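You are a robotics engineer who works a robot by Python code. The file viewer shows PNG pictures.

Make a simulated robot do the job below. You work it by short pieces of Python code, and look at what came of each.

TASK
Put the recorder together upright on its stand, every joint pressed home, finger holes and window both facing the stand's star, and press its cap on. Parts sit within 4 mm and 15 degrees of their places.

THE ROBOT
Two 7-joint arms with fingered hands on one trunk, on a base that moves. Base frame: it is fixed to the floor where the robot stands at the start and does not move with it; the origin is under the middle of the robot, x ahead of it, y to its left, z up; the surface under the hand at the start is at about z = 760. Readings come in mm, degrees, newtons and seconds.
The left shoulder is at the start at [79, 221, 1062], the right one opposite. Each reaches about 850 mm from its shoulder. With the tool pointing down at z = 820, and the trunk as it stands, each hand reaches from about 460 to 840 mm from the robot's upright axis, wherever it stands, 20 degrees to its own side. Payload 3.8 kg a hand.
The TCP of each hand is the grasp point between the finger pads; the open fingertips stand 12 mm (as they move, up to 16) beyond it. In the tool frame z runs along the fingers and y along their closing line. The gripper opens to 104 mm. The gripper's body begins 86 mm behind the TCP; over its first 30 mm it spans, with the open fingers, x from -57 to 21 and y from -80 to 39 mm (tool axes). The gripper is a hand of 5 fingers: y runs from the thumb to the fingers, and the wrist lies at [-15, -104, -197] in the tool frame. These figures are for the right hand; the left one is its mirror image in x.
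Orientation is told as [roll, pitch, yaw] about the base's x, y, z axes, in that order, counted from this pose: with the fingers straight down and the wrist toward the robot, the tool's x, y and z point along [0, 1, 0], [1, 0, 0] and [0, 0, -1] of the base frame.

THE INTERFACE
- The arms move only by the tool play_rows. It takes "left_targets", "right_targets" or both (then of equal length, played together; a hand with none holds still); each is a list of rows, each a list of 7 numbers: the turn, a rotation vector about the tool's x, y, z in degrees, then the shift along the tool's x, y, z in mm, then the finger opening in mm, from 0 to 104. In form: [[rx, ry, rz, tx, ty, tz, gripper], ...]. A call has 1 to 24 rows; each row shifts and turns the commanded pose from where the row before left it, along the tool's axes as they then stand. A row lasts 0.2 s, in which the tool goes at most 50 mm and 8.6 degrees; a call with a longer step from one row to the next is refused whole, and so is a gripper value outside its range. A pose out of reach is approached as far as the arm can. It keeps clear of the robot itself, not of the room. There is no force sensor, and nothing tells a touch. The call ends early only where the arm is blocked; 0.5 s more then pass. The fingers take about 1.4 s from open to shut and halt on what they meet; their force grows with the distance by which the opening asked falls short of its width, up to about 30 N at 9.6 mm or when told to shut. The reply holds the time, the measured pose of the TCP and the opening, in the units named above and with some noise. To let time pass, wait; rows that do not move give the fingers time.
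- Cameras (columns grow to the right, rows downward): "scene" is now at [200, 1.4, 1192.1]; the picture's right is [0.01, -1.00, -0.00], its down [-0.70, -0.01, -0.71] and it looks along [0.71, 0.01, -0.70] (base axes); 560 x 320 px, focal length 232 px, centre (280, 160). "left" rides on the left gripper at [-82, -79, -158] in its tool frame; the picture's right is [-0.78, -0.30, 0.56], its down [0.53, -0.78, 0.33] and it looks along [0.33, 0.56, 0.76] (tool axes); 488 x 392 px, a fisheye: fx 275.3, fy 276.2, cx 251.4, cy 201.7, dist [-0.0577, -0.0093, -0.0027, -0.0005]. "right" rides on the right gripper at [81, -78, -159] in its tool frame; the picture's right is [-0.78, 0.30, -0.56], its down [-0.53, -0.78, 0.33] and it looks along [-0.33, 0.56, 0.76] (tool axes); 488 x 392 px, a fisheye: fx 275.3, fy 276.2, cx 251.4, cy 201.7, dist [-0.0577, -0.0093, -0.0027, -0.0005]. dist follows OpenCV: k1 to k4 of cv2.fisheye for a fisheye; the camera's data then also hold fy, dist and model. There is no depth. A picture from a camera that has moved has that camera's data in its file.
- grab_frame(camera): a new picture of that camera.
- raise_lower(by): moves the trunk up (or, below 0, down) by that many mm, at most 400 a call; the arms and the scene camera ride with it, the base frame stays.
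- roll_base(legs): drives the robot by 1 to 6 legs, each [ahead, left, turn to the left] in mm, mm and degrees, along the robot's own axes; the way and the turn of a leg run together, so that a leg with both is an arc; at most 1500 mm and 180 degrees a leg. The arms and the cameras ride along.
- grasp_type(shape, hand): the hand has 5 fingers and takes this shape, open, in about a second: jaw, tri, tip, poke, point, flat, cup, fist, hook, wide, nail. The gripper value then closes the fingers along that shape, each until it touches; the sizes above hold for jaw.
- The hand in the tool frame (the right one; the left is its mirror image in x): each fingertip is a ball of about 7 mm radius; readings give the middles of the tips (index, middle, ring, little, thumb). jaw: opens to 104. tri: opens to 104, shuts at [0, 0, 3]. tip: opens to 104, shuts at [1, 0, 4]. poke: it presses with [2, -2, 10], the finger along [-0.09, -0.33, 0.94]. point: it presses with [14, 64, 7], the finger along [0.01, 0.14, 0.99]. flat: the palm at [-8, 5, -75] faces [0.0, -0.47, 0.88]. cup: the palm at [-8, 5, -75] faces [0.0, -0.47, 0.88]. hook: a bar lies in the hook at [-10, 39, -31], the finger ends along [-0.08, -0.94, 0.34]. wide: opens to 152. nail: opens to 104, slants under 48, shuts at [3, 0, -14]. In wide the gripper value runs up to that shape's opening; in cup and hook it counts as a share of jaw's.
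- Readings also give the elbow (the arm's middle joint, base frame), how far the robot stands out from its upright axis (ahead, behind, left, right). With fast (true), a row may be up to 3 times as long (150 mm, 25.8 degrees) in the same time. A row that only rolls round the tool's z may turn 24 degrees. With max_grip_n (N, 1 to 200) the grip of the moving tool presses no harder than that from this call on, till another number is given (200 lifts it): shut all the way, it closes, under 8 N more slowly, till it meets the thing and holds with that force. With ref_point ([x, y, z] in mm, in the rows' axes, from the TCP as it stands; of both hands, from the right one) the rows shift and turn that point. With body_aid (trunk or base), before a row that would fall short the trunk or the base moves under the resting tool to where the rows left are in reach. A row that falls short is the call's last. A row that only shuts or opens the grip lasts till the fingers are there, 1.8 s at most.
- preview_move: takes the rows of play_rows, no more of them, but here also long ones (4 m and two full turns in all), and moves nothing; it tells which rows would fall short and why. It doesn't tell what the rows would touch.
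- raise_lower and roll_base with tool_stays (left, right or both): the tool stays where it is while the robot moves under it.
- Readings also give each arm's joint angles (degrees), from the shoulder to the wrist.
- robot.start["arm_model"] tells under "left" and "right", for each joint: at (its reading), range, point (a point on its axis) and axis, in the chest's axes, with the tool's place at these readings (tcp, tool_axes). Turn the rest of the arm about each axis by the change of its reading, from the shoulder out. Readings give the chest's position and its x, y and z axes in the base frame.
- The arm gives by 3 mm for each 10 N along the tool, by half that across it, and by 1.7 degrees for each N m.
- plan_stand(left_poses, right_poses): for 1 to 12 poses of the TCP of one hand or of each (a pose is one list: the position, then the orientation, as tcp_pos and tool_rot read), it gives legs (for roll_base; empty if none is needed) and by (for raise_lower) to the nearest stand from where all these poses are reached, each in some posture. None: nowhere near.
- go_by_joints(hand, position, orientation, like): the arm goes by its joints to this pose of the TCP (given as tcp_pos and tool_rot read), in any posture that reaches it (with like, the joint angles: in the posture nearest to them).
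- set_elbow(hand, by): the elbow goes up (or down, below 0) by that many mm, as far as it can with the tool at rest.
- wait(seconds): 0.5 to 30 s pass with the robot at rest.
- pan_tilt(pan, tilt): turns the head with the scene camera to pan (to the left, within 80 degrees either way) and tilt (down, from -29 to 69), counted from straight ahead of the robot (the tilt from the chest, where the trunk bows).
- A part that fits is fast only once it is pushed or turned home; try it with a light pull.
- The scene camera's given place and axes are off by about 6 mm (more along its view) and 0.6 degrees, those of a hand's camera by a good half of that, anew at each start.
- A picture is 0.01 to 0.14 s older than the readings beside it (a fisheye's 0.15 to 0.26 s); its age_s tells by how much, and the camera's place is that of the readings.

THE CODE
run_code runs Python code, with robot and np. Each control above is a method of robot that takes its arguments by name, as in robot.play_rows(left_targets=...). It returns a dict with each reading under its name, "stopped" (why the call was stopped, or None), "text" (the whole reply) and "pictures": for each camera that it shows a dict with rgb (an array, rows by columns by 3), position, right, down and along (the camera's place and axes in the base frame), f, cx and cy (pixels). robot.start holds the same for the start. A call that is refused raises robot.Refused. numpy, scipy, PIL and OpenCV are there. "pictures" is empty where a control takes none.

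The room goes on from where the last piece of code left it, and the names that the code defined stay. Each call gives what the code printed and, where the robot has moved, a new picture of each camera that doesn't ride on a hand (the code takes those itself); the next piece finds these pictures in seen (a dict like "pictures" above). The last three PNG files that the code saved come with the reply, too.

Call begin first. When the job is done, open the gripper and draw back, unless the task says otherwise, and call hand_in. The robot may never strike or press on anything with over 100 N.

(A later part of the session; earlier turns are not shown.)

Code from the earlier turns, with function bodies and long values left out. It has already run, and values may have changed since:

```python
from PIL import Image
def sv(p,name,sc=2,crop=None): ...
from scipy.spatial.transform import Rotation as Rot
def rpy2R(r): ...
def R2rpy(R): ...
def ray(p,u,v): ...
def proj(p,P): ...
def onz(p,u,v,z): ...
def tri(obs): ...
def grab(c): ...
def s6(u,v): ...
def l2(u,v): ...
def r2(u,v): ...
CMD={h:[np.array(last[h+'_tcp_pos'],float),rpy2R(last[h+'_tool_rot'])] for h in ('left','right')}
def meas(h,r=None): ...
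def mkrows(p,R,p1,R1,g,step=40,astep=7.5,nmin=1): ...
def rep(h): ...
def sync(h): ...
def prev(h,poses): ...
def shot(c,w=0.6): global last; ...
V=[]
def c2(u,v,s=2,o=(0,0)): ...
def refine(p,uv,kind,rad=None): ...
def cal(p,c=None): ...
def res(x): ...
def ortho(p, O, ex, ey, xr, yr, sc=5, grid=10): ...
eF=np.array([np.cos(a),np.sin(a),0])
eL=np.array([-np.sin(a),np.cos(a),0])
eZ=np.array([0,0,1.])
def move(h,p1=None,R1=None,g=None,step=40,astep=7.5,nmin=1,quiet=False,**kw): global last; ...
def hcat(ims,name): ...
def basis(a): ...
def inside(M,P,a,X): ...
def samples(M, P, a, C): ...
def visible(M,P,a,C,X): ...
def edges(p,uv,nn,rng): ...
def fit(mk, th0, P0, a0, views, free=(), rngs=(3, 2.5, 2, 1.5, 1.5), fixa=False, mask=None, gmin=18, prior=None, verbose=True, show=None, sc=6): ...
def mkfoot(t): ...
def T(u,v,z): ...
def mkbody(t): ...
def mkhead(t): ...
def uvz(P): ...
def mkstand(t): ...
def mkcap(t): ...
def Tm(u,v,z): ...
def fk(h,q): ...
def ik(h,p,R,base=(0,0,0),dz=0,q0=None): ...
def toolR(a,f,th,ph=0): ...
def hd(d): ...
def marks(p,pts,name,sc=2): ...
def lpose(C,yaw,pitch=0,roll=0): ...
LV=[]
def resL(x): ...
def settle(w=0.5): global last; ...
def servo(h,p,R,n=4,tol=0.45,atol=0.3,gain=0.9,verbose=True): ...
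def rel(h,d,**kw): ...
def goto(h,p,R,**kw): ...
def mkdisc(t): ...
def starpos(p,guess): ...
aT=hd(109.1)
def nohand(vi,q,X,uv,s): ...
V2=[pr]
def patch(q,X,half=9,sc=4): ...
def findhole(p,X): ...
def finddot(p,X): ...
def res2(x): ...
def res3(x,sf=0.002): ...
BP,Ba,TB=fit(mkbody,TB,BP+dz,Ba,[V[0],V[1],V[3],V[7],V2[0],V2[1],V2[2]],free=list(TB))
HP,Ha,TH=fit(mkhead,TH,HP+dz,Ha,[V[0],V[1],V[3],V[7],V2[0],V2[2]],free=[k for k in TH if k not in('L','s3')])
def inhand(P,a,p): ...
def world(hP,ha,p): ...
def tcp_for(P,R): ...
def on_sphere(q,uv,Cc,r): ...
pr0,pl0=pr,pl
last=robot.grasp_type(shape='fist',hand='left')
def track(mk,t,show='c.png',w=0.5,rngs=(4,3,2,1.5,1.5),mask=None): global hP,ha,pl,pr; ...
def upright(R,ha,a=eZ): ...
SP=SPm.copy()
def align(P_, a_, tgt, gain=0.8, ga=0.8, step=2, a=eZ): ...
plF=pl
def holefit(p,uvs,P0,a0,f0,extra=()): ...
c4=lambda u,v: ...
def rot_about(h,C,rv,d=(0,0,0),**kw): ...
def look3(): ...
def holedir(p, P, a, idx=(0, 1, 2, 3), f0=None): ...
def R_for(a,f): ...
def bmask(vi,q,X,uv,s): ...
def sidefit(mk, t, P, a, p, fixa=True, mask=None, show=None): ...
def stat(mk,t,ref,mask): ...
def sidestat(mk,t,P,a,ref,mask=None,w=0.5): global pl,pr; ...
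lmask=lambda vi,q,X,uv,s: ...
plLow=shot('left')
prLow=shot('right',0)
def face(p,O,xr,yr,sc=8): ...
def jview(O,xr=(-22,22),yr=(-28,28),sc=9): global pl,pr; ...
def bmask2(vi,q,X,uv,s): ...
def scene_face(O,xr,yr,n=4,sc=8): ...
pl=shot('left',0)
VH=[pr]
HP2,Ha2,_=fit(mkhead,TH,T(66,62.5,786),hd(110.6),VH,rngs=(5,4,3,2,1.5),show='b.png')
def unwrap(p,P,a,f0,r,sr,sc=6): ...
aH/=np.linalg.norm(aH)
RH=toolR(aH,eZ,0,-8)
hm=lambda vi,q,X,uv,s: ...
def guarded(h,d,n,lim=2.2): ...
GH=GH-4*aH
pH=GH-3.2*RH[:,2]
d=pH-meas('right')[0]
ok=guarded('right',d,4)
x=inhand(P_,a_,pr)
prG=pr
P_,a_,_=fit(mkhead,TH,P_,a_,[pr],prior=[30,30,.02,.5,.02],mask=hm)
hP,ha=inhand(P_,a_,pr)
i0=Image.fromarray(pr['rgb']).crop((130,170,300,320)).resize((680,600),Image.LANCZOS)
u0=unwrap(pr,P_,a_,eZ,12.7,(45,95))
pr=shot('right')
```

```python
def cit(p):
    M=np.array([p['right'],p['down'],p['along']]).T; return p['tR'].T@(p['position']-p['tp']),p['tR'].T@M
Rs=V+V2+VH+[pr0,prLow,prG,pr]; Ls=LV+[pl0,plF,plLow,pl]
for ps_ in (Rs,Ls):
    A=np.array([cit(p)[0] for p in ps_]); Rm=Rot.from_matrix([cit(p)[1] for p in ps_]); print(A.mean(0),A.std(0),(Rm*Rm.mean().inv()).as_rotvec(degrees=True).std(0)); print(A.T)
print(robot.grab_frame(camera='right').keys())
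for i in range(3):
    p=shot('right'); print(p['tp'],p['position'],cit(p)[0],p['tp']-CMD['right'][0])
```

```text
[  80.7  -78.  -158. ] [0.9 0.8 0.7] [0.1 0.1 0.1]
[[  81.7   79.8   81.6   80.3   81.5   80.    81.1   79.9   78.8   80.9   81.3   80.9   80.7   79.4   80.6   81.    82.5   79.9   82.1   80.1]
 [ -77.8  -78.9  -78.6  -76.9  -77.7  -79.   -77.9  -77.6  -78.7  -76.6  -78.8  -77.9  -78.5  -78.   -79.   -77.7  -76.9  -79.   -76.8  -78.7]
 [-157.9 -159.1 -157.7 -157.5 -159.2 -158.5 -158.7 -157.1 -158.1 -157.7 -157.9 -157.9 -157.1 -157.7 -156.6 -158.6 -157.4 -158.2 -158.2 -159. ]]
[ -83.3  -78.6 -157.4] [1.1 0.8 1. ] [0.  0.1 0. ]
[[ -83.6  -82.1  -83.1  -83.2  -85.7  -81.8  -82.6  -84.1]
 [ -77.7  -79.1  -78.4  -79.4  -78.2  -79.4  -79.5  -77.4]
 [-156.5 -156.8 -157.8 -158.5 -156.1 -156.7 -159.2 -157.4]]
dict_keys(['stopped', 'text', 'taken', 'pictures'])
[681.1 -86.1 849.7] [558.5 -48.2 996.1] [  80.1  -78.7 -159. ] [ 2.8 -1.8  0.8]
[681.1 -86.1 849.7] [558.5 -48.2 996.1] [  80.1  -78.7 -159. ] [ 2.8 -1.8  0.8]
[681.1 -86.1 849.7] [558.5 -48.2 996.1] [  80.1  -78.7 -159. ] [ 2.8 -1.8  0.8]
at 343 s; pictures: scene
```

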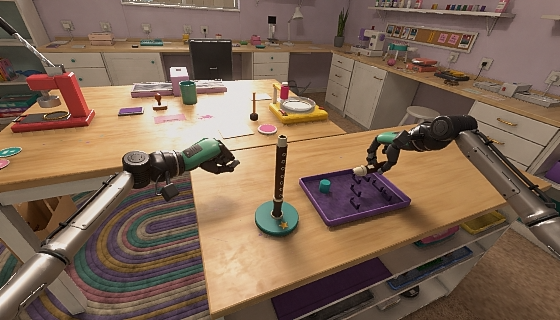

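```python
CT={}
for h,ps_ in (('right',Rs),('left',Ls)):
    CT[h]=(np.array([cit(p)[0] for p in ps_]).mean(0),Rot.from_matrix([cit(p)[1] for p in ps_]).mean().as_matrix())
def fixtp(p):
    M=Rot.from_matrix(np.array([p['right'],p['down'],p['along']]).T).as_matrix(); t,Rc=CT[p['cam']]
    p['tR']=M@Rc.T; p['tp']=p['position']-p['tR']@t; return p
_shot=shot
def shot(c,w=0.6):
    p=_shot(c,w); return fixtp(p) if c!='scene' else p
fixtp(prG); hP,ha=inhand(P_,a_,prG); hf=prG['tR'].T@Rot.from_rotvec(a_*-14,degrees=True).apply(eZ); print(hP+40*ha,ha*100,hf*100)
RP=R_for(eZ,hd(209.5)); print(R2rpy(RP))
TT=np.array([546.7,188.3,996.0])
W1=(np.array([650,-60,960.]),CMD['right'][1]); W2=(np.array([600,0,1020.]),toolR(aT,eZ,45,0)); W3=(tcp_for(TT+[0,0,25]-70*eL,RP),RP); W4=(tcp_for(TT+[0,0,20],RP),RP); W5=(tcp_for(TT-[0,0,25],RP),RP)
prev('right',[W1,W2,W3,W4,W5])
def fakeproj(p,R,pts):
    t,Rc=CT['left']; M=R@Rc; f=dict(pl); f['position']=p+R@t; f['right'],f['down'],f['along']=M.T; return proj(f,np.array(pts))
for C,yaw,pitch in [([485,360,885],-52,-72),([485,360,1000],-55,-50),([485,355,1140],-55,-15)]:
    p,R=lpose(C,yaw,pitch); q,e,el,wr=ik('left',p,R); print(p,q,round(e,1),el,wr,np.linalg.norm((p-SP)[:2]).round(),fakeproj(p,R,[TT-[0,0,60],TT,TT+[0,0,100]]).ravel())
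```

```text
[ 0.6 -2.4  2.7] [100.    1.7   0.2] [  0.4 -10.6 -99.4]
[ 90.1  -1.  -54.4]
every row is in reach
right fingertips at the last pose, as now bent (base frame): [[559.0, 173.0, 1021.0], [560.0, 172.0, 1003.0], [492.0, 148.0, 985.0], [487.0, 146.0, 974.0], [539.0, 199.0, 1011.0]]
[657.2 272.8 911.3] [  64.6   -4.8  -11.1   39.6  118.2  -57.4 -102.6] 0.0 [206.5 433.7 901.5] [533.8 455.3 872.8] 139.0 [397.9 110.6 344.7  52.1 276.2  -3.8]
[650.7 266.3 959. ] [ 74.    6.4 -32.4  54.  103.9 -49.9 -66.1] 0.0 [217.  484.6 939.3] [ 538.   453.7 1005.6] 130.0 [423.6 177.4 377.6  99.3 282.4  -7.7]
[ 619.4  306.  1007.8] [101.   10.5 -56.7  47.1  95.7 -69.3 -38.1] 0.0 [ 239.7  503.  1064.6] [ 544.7  439.1 1171.2] 138.0 [393.4 168.9 373.5 123.7 309.7  18.2]
at 343 s; pictures: scene
```

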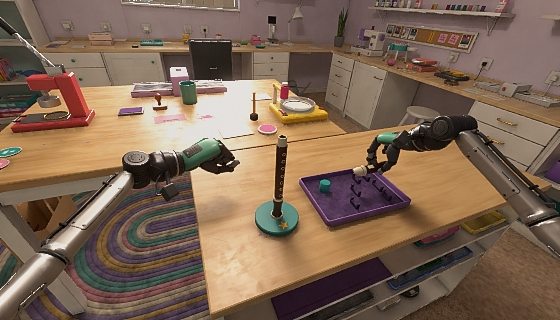

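```python
LLEV=lpose([485,362,1000],-55,-62); LUP=lpose([485,362,885],-52,-78)
for p,R in (LLEV,LUP):
    q,e,el,wr=ik('left',p,R); print(p,q,round(e,1),np.linalg.norm((p-SP)[:2]).round(),fakeproj(p,R,[TT-[0,0,60],TT,TT+[0,0,100]]).ravel())
move('left',*LLEV,step=15,astep=4)
plB=shot('left',0.8)
ok=move('right',*W1,step=25) and move('right',*W2,step=25,astep=6) and move('right',*W3,step=25,astep=6)
pr=shot('right');pl=shot('left',0); sv(pr,'a.png',2); sv(pl,'b.png',2); print(last['right_fingertips'])
```

```text
[653.5 264.4 995.6] [ 71.3   2.7 -24.3  53.4 110.5 -49.9 -75.8] 0.0 131.0 [451.8 225.6 410.6 147.1 320.5  35.1]
[654.9 277.8 929.4] [  64.9   -6.6   -6.5   37.7  120.6  -60.8 -106.5] 0.0 141.0 [415.  134.7 363.5  75.5 296.3  17.4]
left pos [653.8 264.9 998.7] rpy [  0.1 -62.  -54.8] err [0.3 0.5 3.1] aerr [ 0.  -0.   0.3] w 0.0 q [ 73.    5.3 -29.9  53.6 116.7 -47.1 -76.6] stop None
right pos [650.8 -64.5 961.6] rpy [-0.1 -8.  21.6] err [ 0.8 -4.5  1.6] aerr [-0.1 -0.1  0.3] w 17.6 q [ 62.4  56.6 -17.1  90.1  61.2 -78.8   3.2] stop None
right pos [ 600.5   -3.1 1021.4] rpy [-45.1   0.   19.2] err [ 0.5 -3.1  1.4] aerr [-0.1 -0.   0.1] w 17.6 q [  83.4   46.4  -46.1  106.9   23.2 -107.9    5.1] stop None
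right pos [ 568.9  117.5 1062.7] rpy [ 90.5  -0.7 -54.5] err [-0.1 -1.2  2.2] aerr [ 0.4 -0.2 -0.1] w 17.1 q [ 30.4  16.2 -13.6 133.7 -25.7 -66.6 121. ] stop None
[[9.0, 14.7, 4.8], [-9.3, 16.5, 4.5], [-25.8, -4.2, -65.6], [-36.6, -5.6, -70.4], [0.0, -18.2, 3.0]]
at 357 s; pictures: scene, a.png, b.png
```

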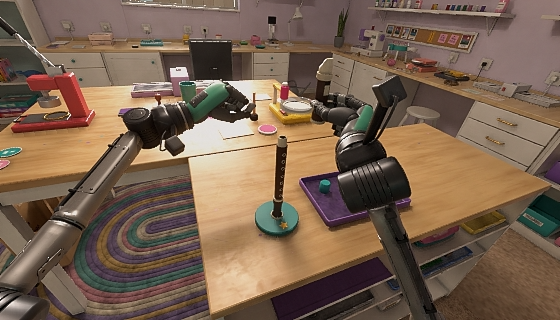

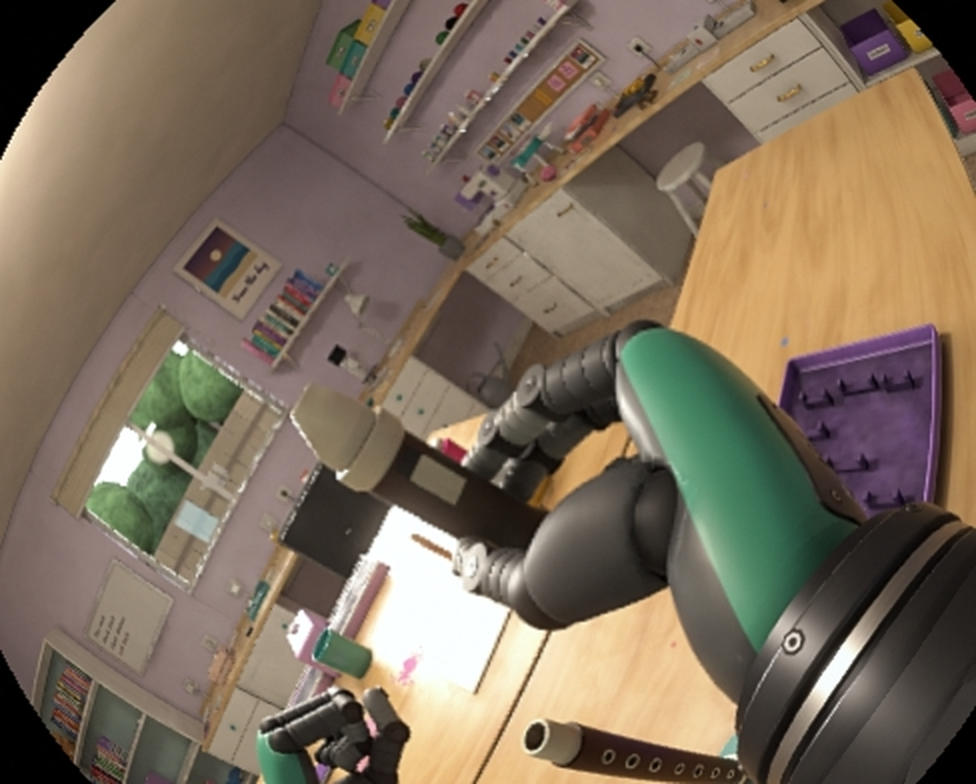

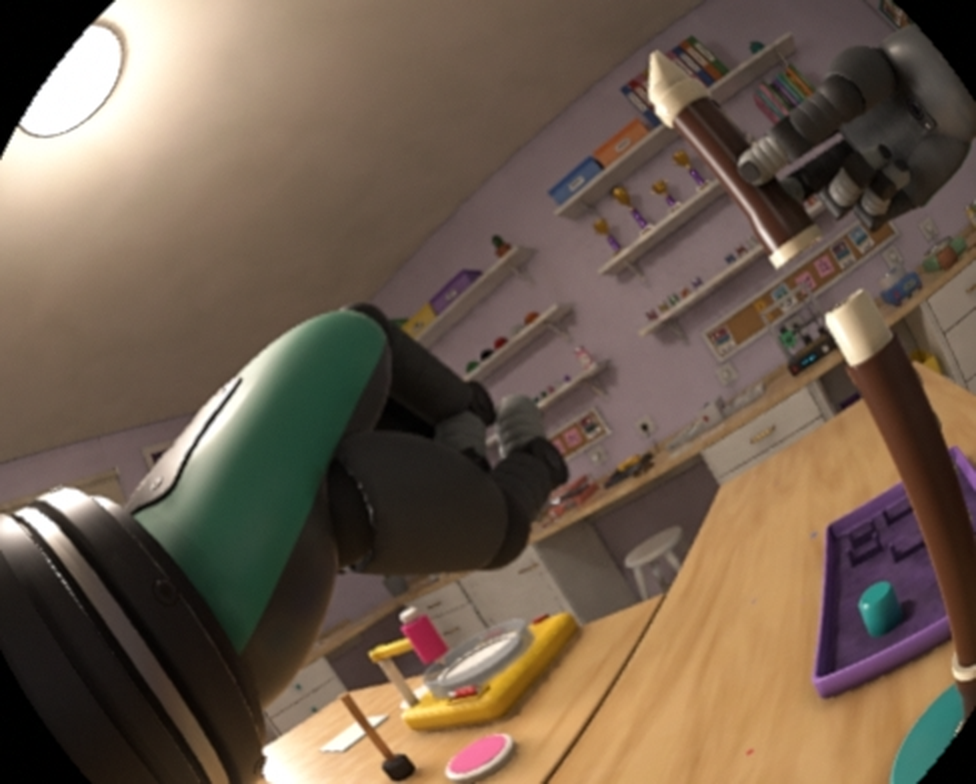

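```python
def hmask(vi,q,X,uv,s): return (s>45) if vi==0 else ((s<28)|(s>52))
P_,a_=track(mkhead,TH,mask=hmask,rngs=(4,3,2,1.5,1.5))
Pb,ab,_=fit(mkbody,TB,TT-[0,0,171.1],eZ,[pr,pl],mask=lambda vi,q,X,uv,s:s>(100 if vi==0 else 30),show='b.png',rngs=(4,3,2,1.5)); TT=Pb+171.1*ab; print('TT',TT)
f_,b=holedir(pr,Pb,ab,idx=(0,1,2),f0=hd(209.5)); print(b)
hcat([unwrap(pr,P_,a_,hd(209.5),12.7,(45,95)),unwrap(pr,Pb,ab,hd(209.5),11,(70,150))],'a.png')
```

```text
P [ 571.7  116.6 1021.7] a [0.0143, 0.0438, 0.9989] n [40, 75] med 0.47 sd [0.31, 0.45, 0.13, 0.32, 0.31] {}
t 357.1 inhand [-40.1   0.    1.2] ang [-2.6 -0.7] tilt [0.8 2.5] 17.1
P [545.7 188.5 824. ] a [0.0068, 0.0015, 1.0] n [54, 82] med 0.37 sd [0.37, 0.79, 0.12, 0.32, 0.15] {}
TT [546.9 188.7 995.1]
[(np.float64(0.0), np.float64(-0.5), 49), (np.float64(-1.0), np.float64(-0.5), 48), (np.float64(0.0), np.float64(-0.5), 47)]
at 357 s; pictures: scene, c.png, b.png, a.png
```

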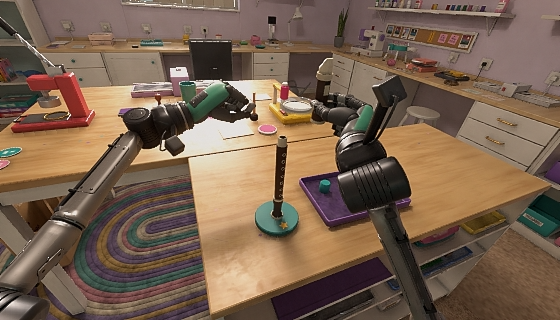

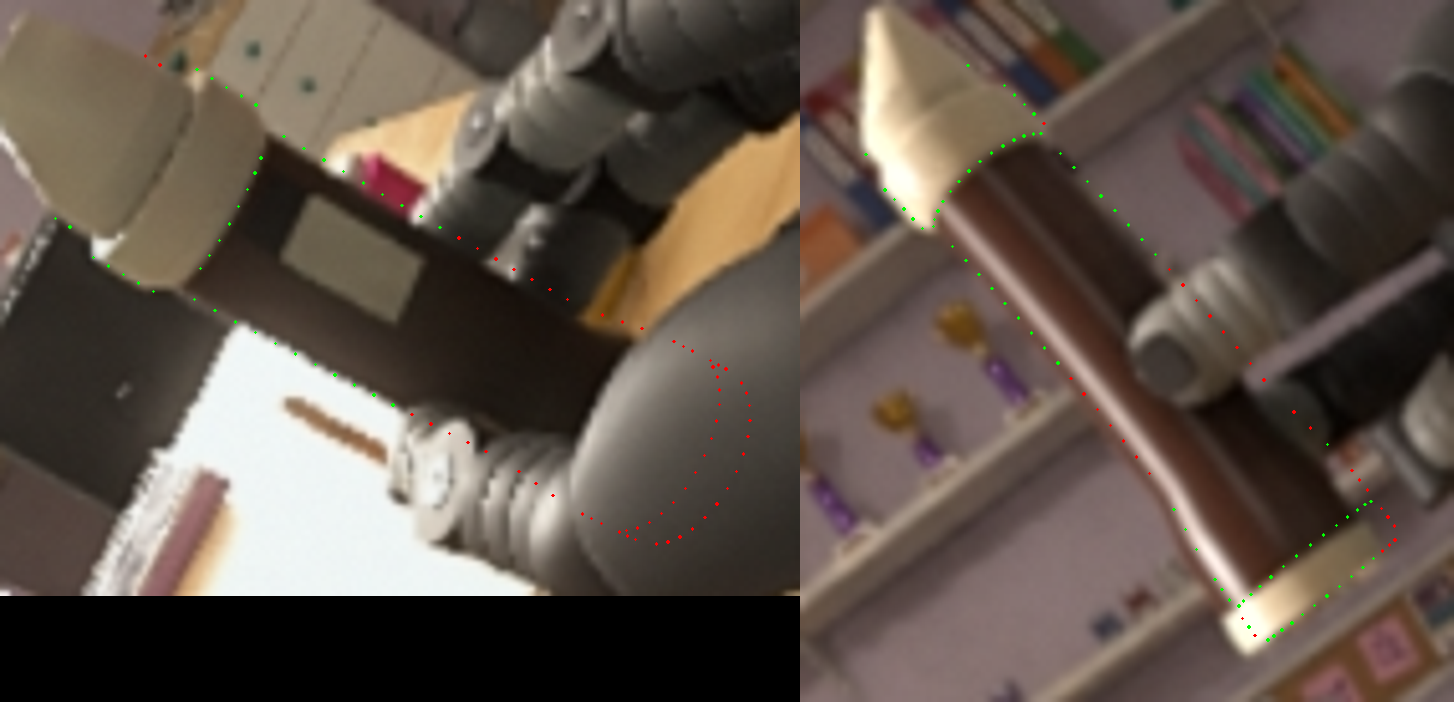

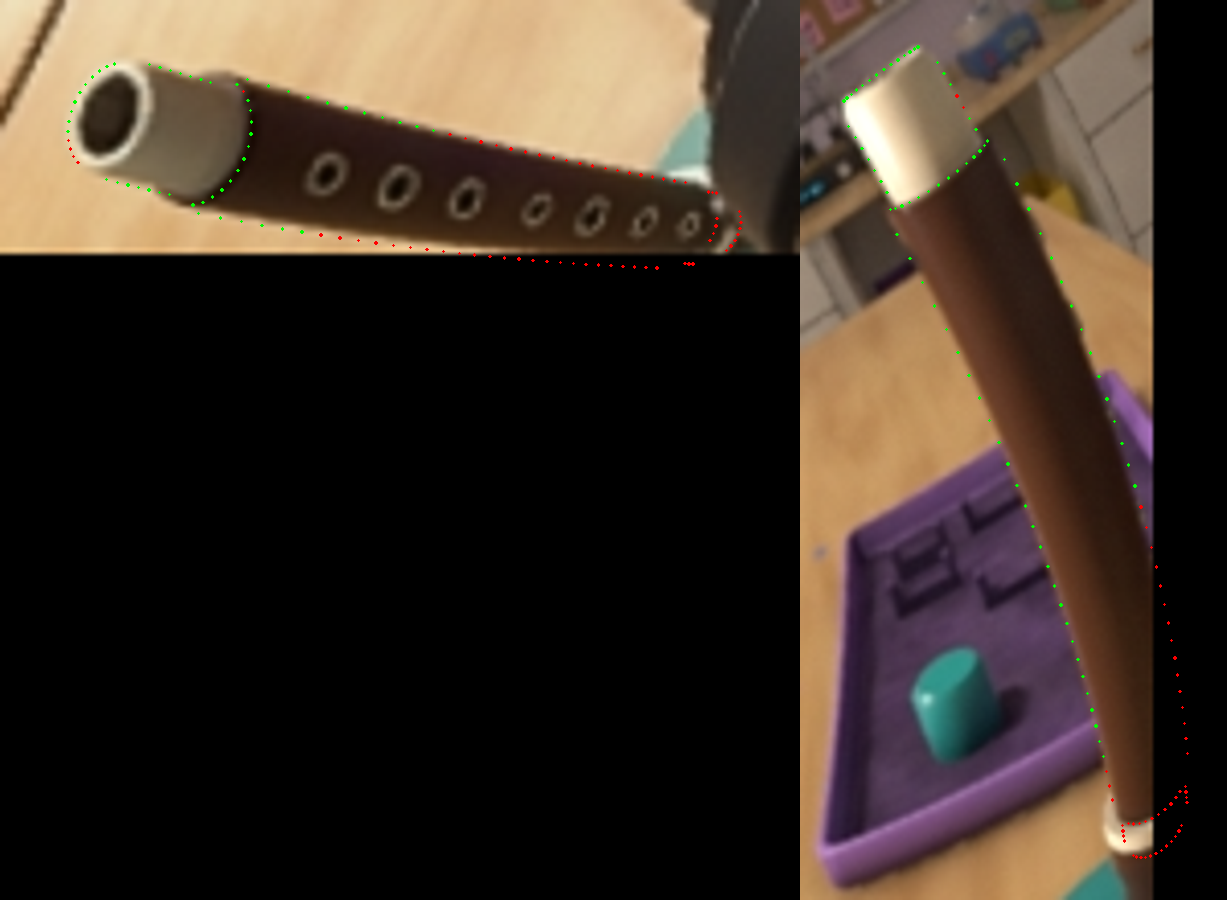

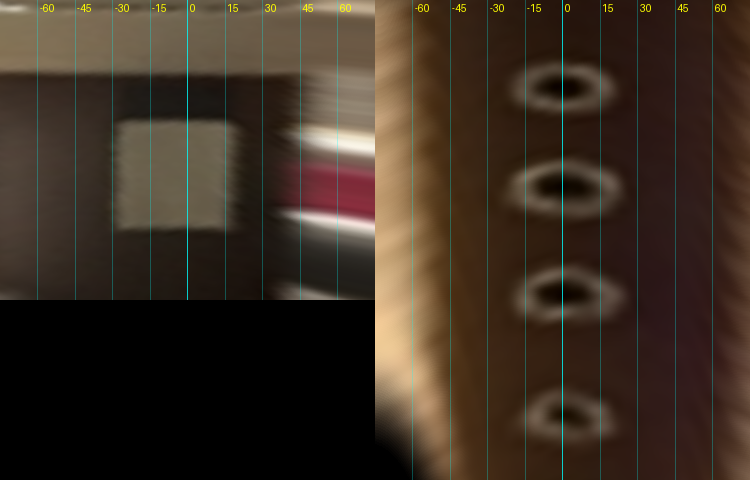

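```python
top=P_+85*a_; b0=P_+3.5*eF; a0=(top-b0)/np.linalg.norm(top-b0)
P_,a_,_=fit(mkhead,TH,b0,a0,[pr,pl],mask=hmask,show='c.png',rngs=(2.5,2,1.5,1.5)); hP,ha=inhand(P_,a_,pr); print(hP+40*ha,ha*100)
hcat([unwrap(pr,P_,a_,hd(209.5),12.7,(45,95)),face(pl,P_,(-30,30),(-10,130),5),face(pr,P_,(-30,30),(-10,130),5)],'a.png')
```

```text
P [ 575.4  117.4 1021.2] a [-0.0236, 0.0368, 0.999] n [40, 82] med 0.36 sd [0.31, 0.45, 0.15, 0.35, 0.27] {}
[-0.6  0.4  5.1] [100.   -2.8   1. ]
at 357 s; pictures: c.png, a.png
```

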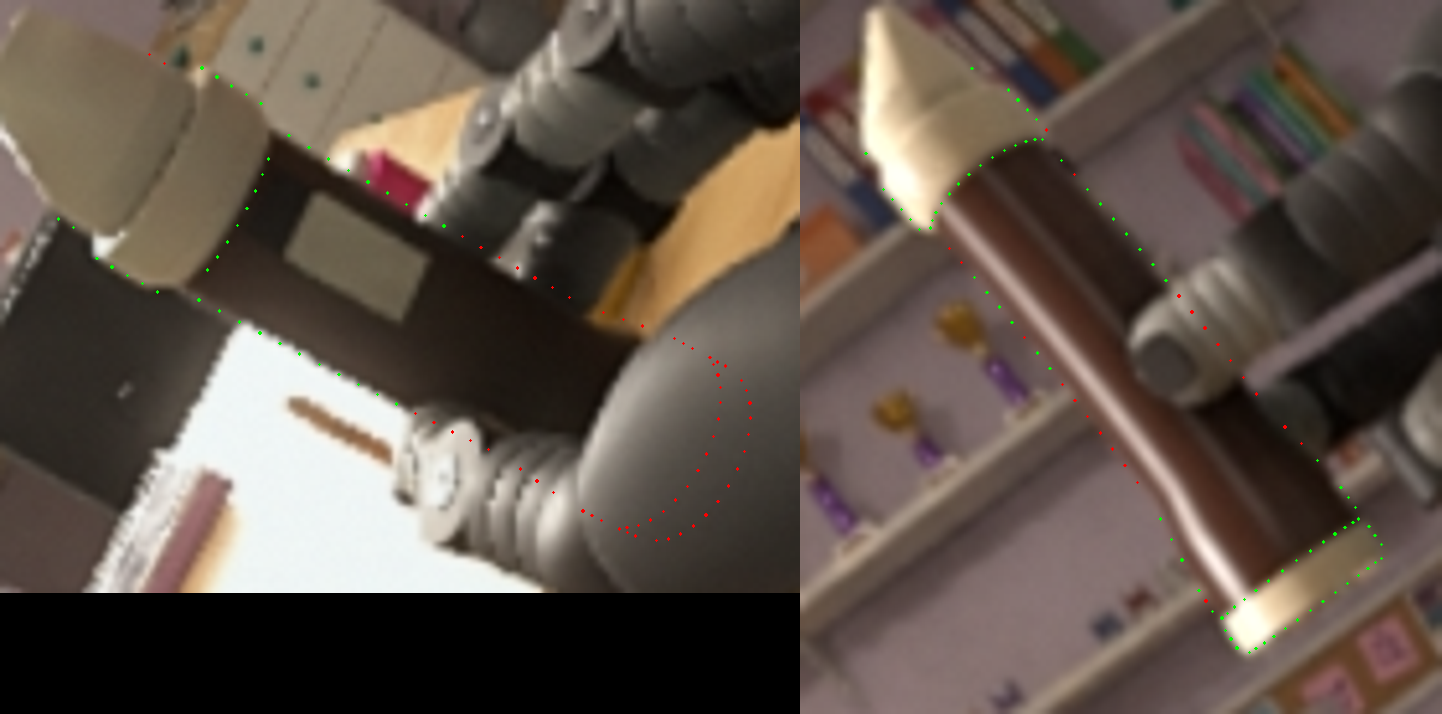

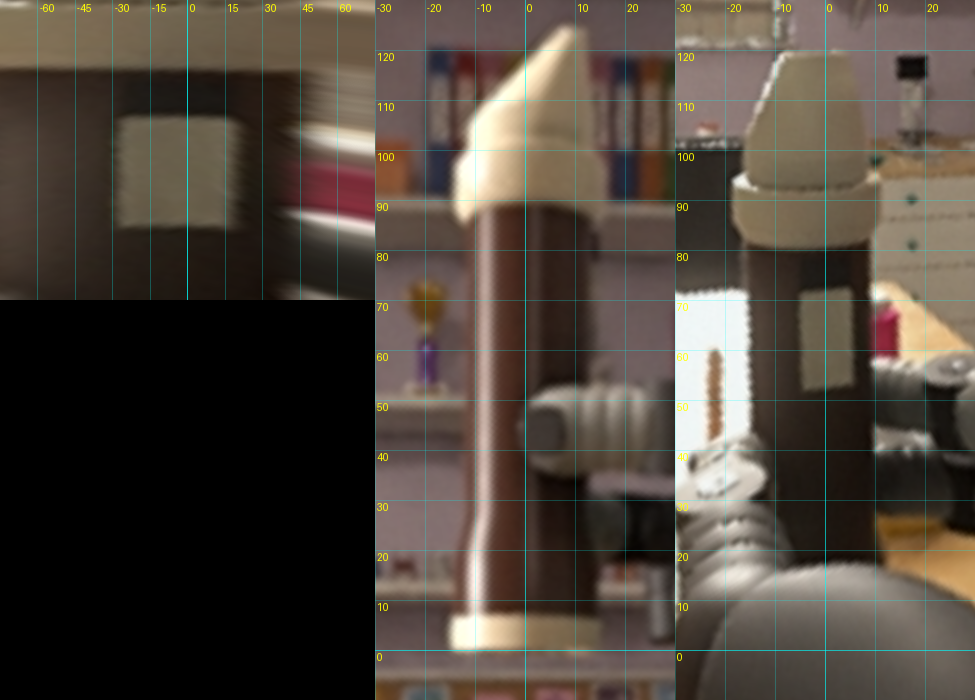

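```python
hf=pr['tR'].T@hd(205.5); RP=R_for(eZ,hd(209.5))
def go_part(P,R,**kw):
    # command the tool so that the held part's base gets to P, using the camera-derived offset between command and true pose
    bias=pr['tp']-CMDat[0]; dR=pr['tR']@CMDat[1].T
    return move('right',np.array(P)-R@hP-bias,dR.T@R,**kw)
CMDat=[CMD['right'][0].copy(),CMD['right'][1].copy()]; print('bias',pr['tp']-CMDat[0])
go_part(TT+[0,0,25],RP,step=10,astep=3); go_part(TT+[0,0,11],RP,step=5)
P_,a_=track(mkhead,TH,mask=hmask,rngs=(3,2,1.5,1.5),w=0.8); print(P_-TT,'bias',pr['tp']-CMD['right'][0])
hcat([unwrap(pr,P_,a_,hd(209.5),12.7,(45,95)),face(pl,TT,(-30,30),(-40,60),8)],'a.png'); sv(pr,'b.png',2)
```

```text
bias [ 1.1 -2.4  1.3]
right pos [ 543.3  185.9 1060.9] rpy [ 90.4   1.8 -50.5] err [ 1.7 -2.3  1.5] aerr [ 0.3  0.  -0.1] w 17.1 q [ 34.9  13.5 -25.3 133.  -30.8 -72.7 125.7] stop None
right pos [ 541.8  187.2 1045.2] rpy [ 90.4   1.6 -50.4] err [ 0.2 -1.  -0.2] aerr [ 0.1 -0.1  0. ] w 17.1 q [ 32.2  14.  -25.6 132.9 -32.4 -70.6 127.3] stop None
P [ 546.1  188.5 1005.5] a [0.0062, 0.0011, 1.0] n [31, 86] med 0.39 sd [0.24, 0.35, 0.0, 0.27, 0.21] {}
t 360.8 inhand [-41.1   1.2   3.9] ang [-0.7 -1.4] tilt [0.4 0.1] 17.1
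[-0.7 -0.2 10.4] bias [ 1.3 -2.3  1.2]
at 361 s; pictures: scene, c.png, a.png, b.png
```

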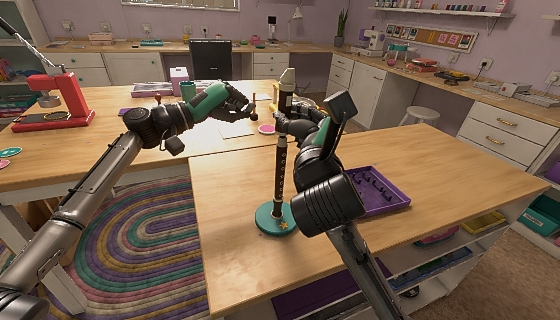

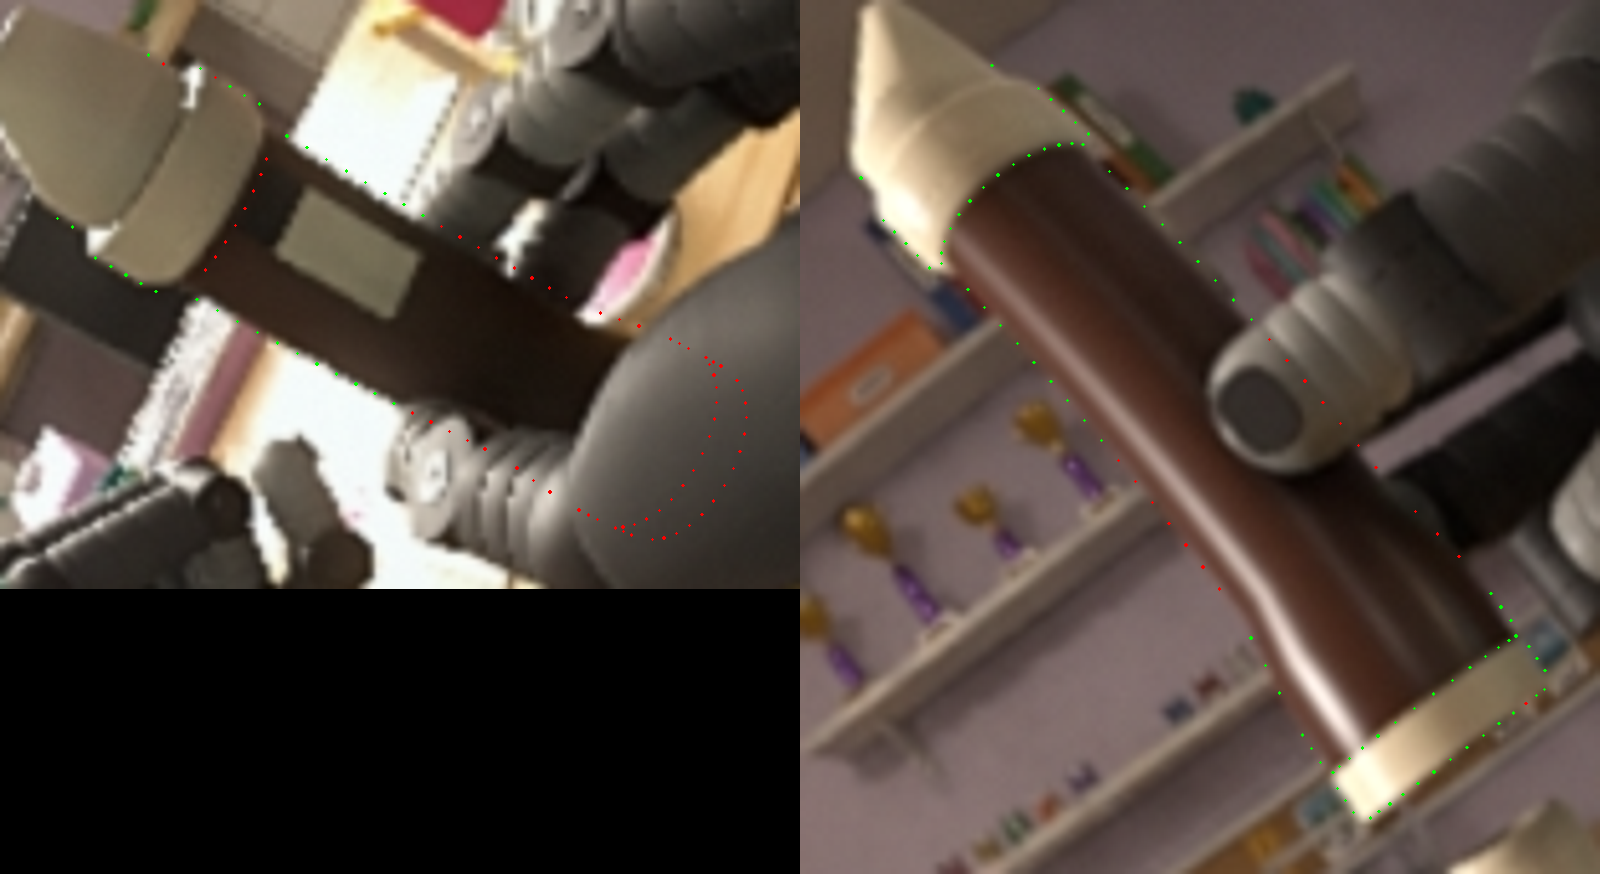

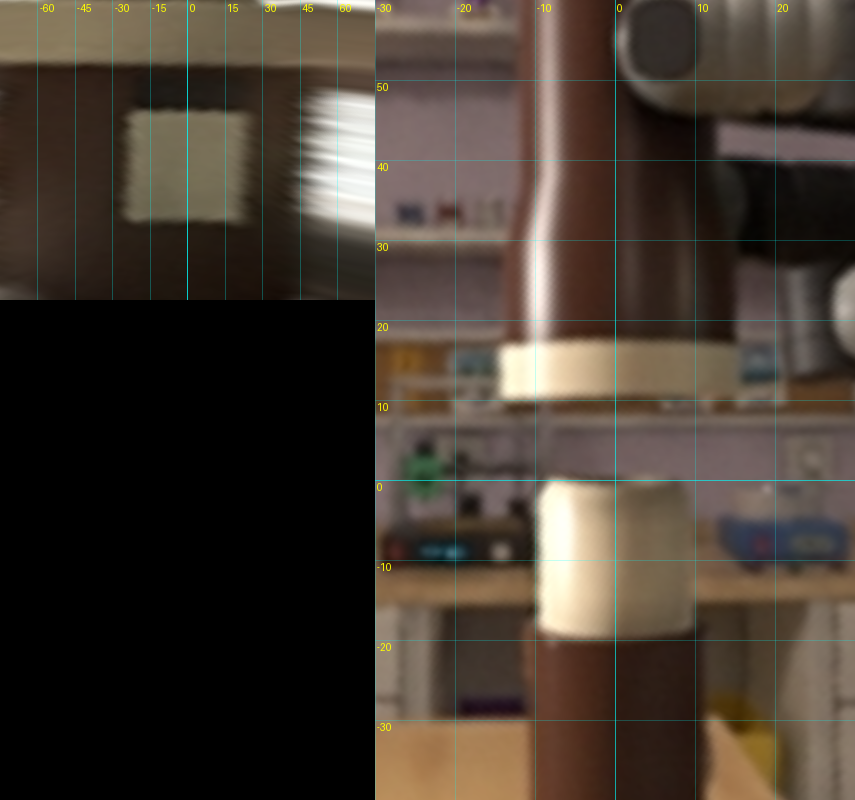

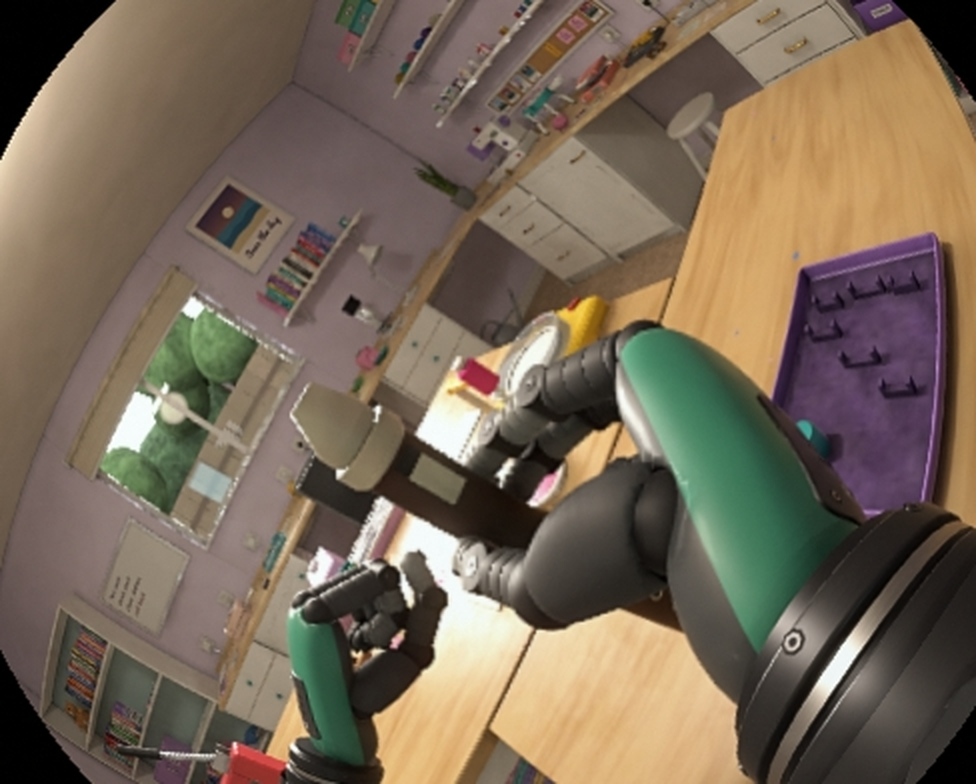

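```python
rel('right',0.4*eF+[0,0,-6.5],step=2.5,quiet=True)
pl1=shot('left',0.7); i1=face(pl1,TT,(-25,25),(-35,40),9)
i3=scene_face(TT,(-25,25),(-35,40),sc=9)
move('left',*LUP,step=15,astep=4); pl=shot('left',0.8); pr=shot('right',0)
hcat([i1,face(pl,TT,(-25,25),(-35,40),9),i3],'a.png')
Ph,ah,_=fit(mkhead,TH,P_+[0,0,-6.5],a_,[pl1,pl],mask=lambda vi,q,X,uv,s:(s<28)|(s>60),show='b.png',rngs=(3,2,1.5,1.5),prior=[30,30,30,1,1])
Pb2,ab2,_=fit(mkbody,TB,Pb,ab,[pl1,pl],mask=lambda vi,q,X,uv,s:(s>60)&(s<170),show='c.png',rngs=(3,2,1.5,1.5),prior=[30,30,30,.05,.05]); print(Ph-(Pb2+171.1*ab2))
```

```text
left pos [655.1 279.8 933.1] rpy [  0.3 -77.8 -52.2] err [0.2 2.  3.7] aerr [0.2 0.1 0.1] w 0.0 q [  65.8   -2.4  -17.5   38.2  132.6  -57.7 -108.2] stop None
P [545.6 191.5 998.9] a [0.0157, -0.0216, 0.9996] n [77, 72] med 0.27 sd [0.15, 0.27, 0.11, 0.23, 0.14] {}
P [545.4 189.1 824.2] a [0.0065, 0.0014, 1.0] n [59, 56] med 0.29 sd [0.17, 0.31, 0.11, 0.05, 0.05] {}
[-0.9  2.2  3.5]
at 366 s; pictures: scene, a.png, b.png, c.png
```

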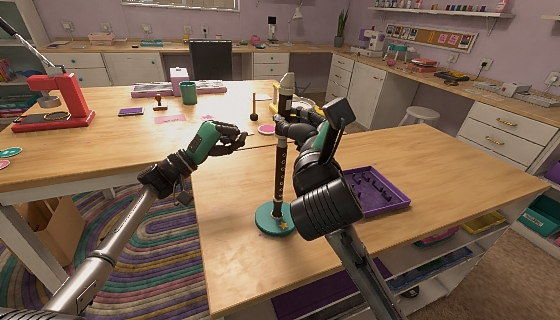

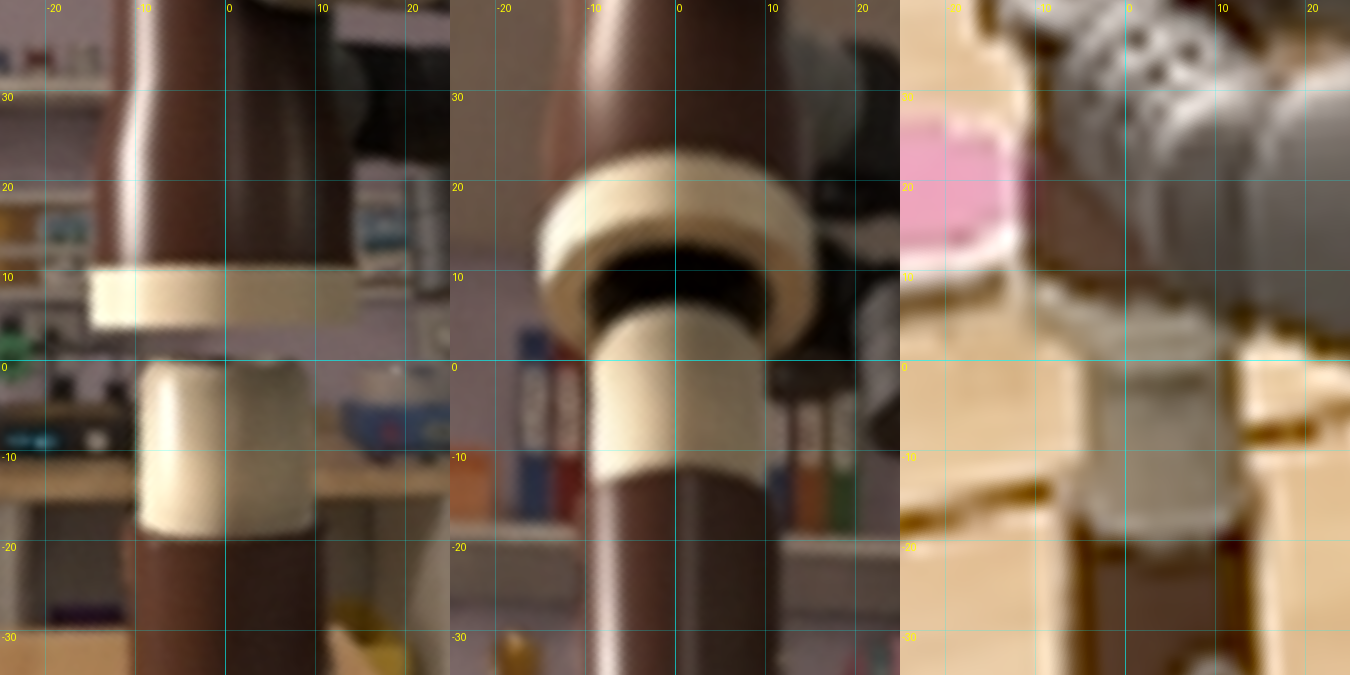

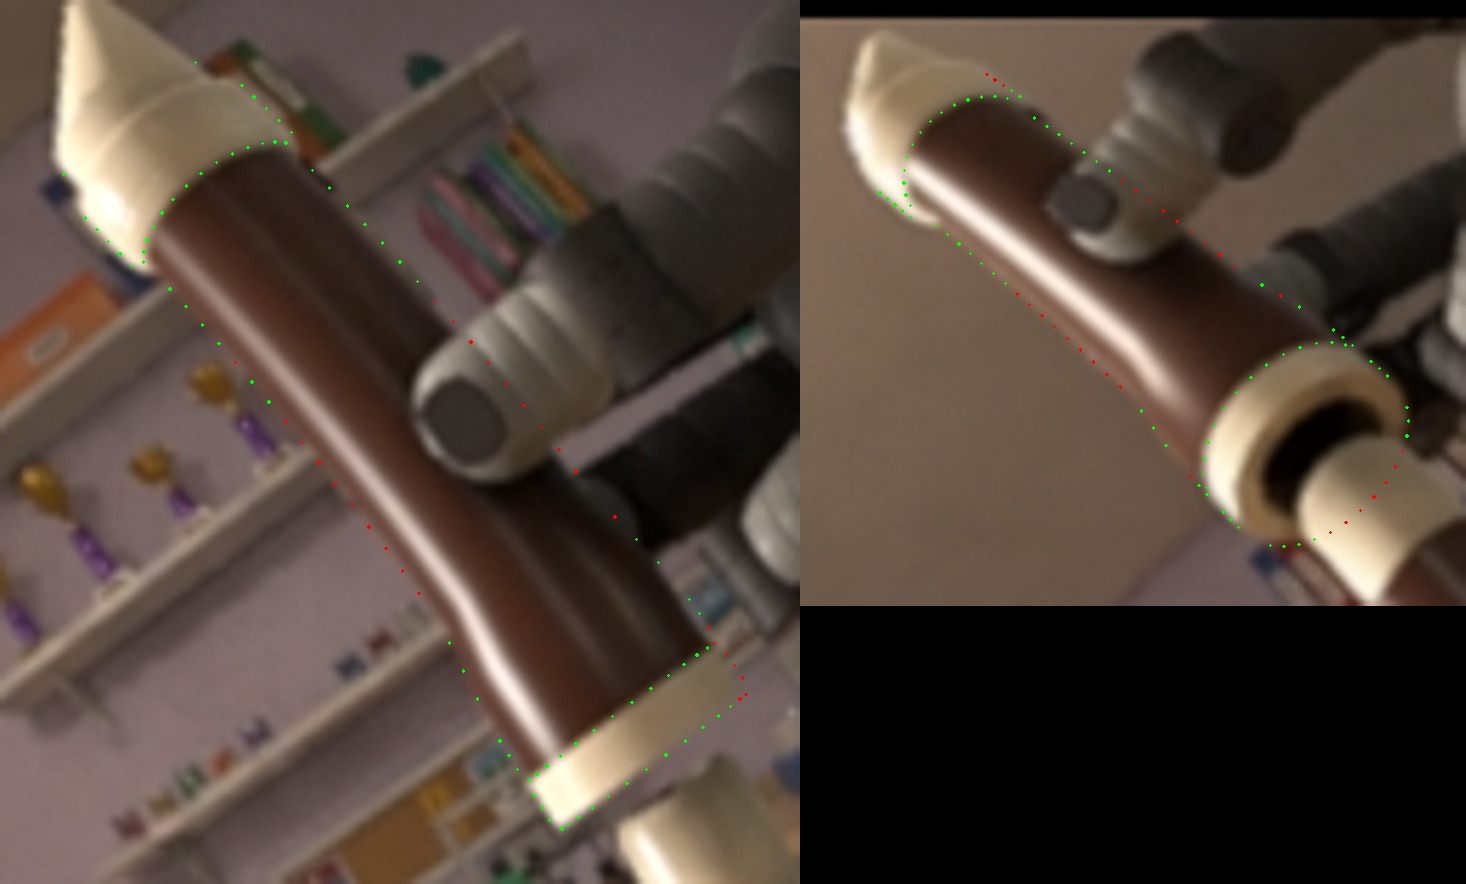

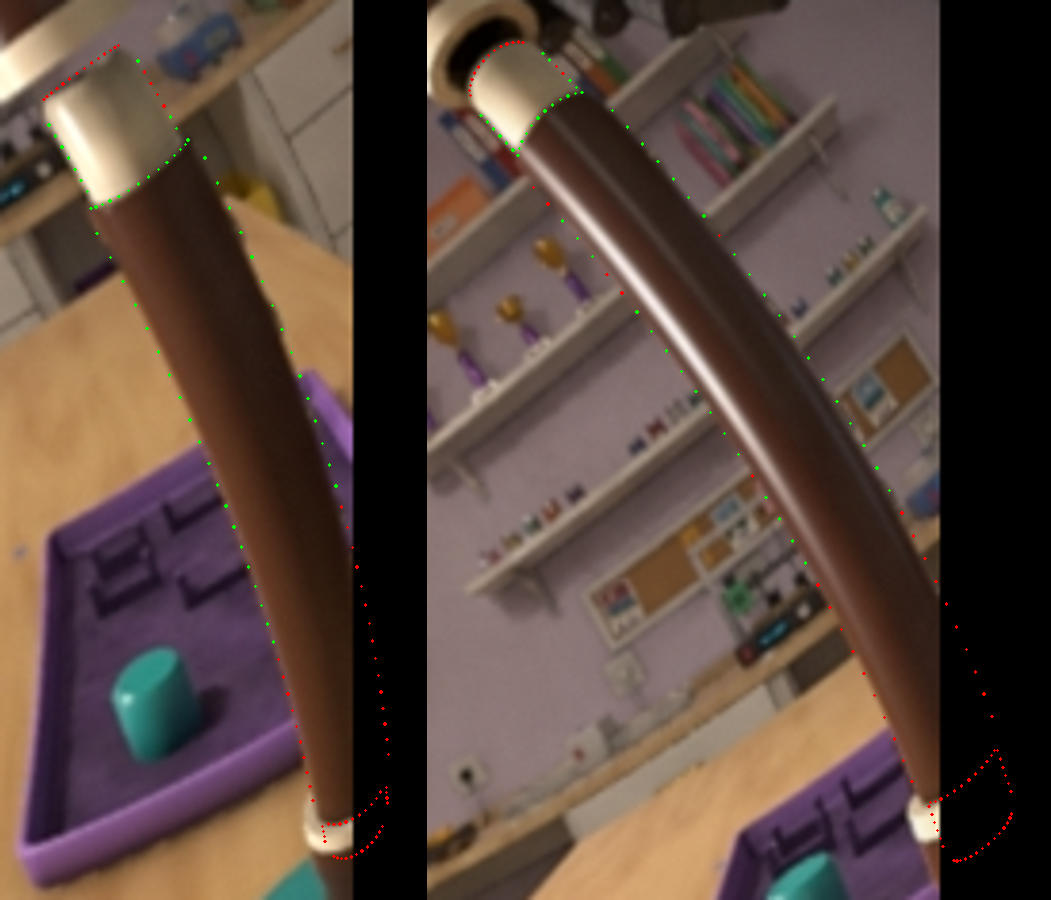

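```python
rot_about('right',Ph,np.degrees(np.cross(ah,eZ))*0.7,-2.1*eL+0.1*eF,step=1,quiet=True)
def jv(): 
    im=jview(TT,(-22,22),(-25,32),9); print('   cam-cmd',pr['tp']-CMD['right'][0]); return im
ims=[jv()]
for dz_ in (3,3):
    rel('right',[0,0,-dz_],step=1.25,quiet=True); ims.append(jv())
hcat(ims,'a.png')
```

```text
t 366.9 meas [ 543.1  185.5 1039.8] meas-cmd [ 0.7 -1.5  0.9] 17.1
   cam-cmd [ 1.8 -2.2  2.4]
t 368.2 meas [ 544.2  184.9 1036.3] meas-cmd [ 1.8 -2.1  0.4] 17.1
   cam-cmd [ 1.4 -3.2  1.3]
t 369.4 meas [ 543.9  185.2 1033. ] meas-cmd [ 1.5 -1.8  0.1] 17.1
   cam-cmd [ 0.8 -2.4  1.3]
at 369 s; pictures: scene, a.png
```

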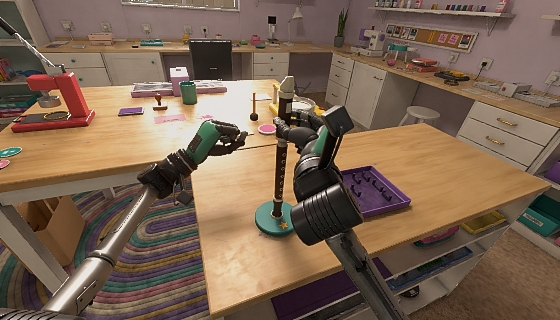

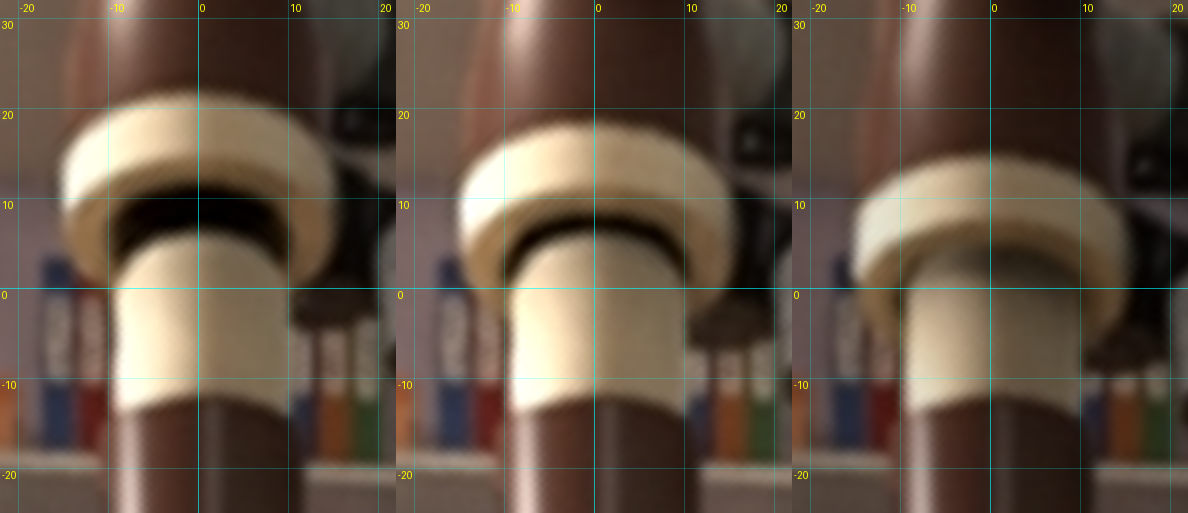

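```python
rel('right',[0,0,-3],step=1.5,quiet=True)
move('left',*LLEV,step=15,astep=4,quiet=True); move('right',max_grip_n=22,quiet=True)
def jv(): 
    im=jview(TT,(-22,22),(-30,25),9); print('   cam-cmd',pr['tp']-CMD['right'][0],last['right_fingertips'][:2]); return im
ims=[jv()]
for dz_ in (3,3,3):
    rel('right',[0,0,-dz_],step=1.5,quiet=True); ims.append(jv())
hcat(ims,'a.png')
P_,a_,_=fit(mkhead,TH,TT+[0,0,-12],eZ,[pr,pl],mask=hmask,rngs=(5,4,3,2,1.5),show='c.png'); unwrap(pr,P_,a_,hd(209.5),12.7,(45,95)).save('b.png')
```

```text
t 373.5 meas [ 545.4  184.3 1030.8] meas-cmd [ 3.  -2.7  0.9] 15.9
   cam-cmd [ 2.2 -4.6  1.5] [[9.7, 15.7, 4.3], [-10.4, 16.2, 4.1]]
t 374.7 meas [ 543.2  185.5 1029. ] meas-cmd [ 0.8 -1.5  2.1] 15.9
   cam-cmd [ 1.4 -3.8  1. ] [[9.7, 15.7, 4.3], [-10.4, 16.2, 4.1]]
t 376.0 meas [ 544.2  185.4 1026.4] meas-cmd [ 1.8 -1.6  2.5] 15.7
   cam-cmd [ 2.  -2.6  2. ] [[9.7, 15.7, 4.3], [-10.4, 16.2, 4.1]]
t 377.1 meas [ 541.7  185.3 1025.6] meas-cmd [-0.7 -1.7  4.7] 15.6
   cam-cmd [-0.4 -2.7  3.3] [[9.7, 15.7, 4.3], [-8.8, 15.8, 3.3]]
P [546.7 187.1 984. ] a [-0.0073, -0.0022, 1.0] n [40, 86] med 0.37 sd [0.26, 0.47, 0.09, 0.34, 0.22] {}
at 377 s; pictures: scene, a.png, c.png, b.png
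```

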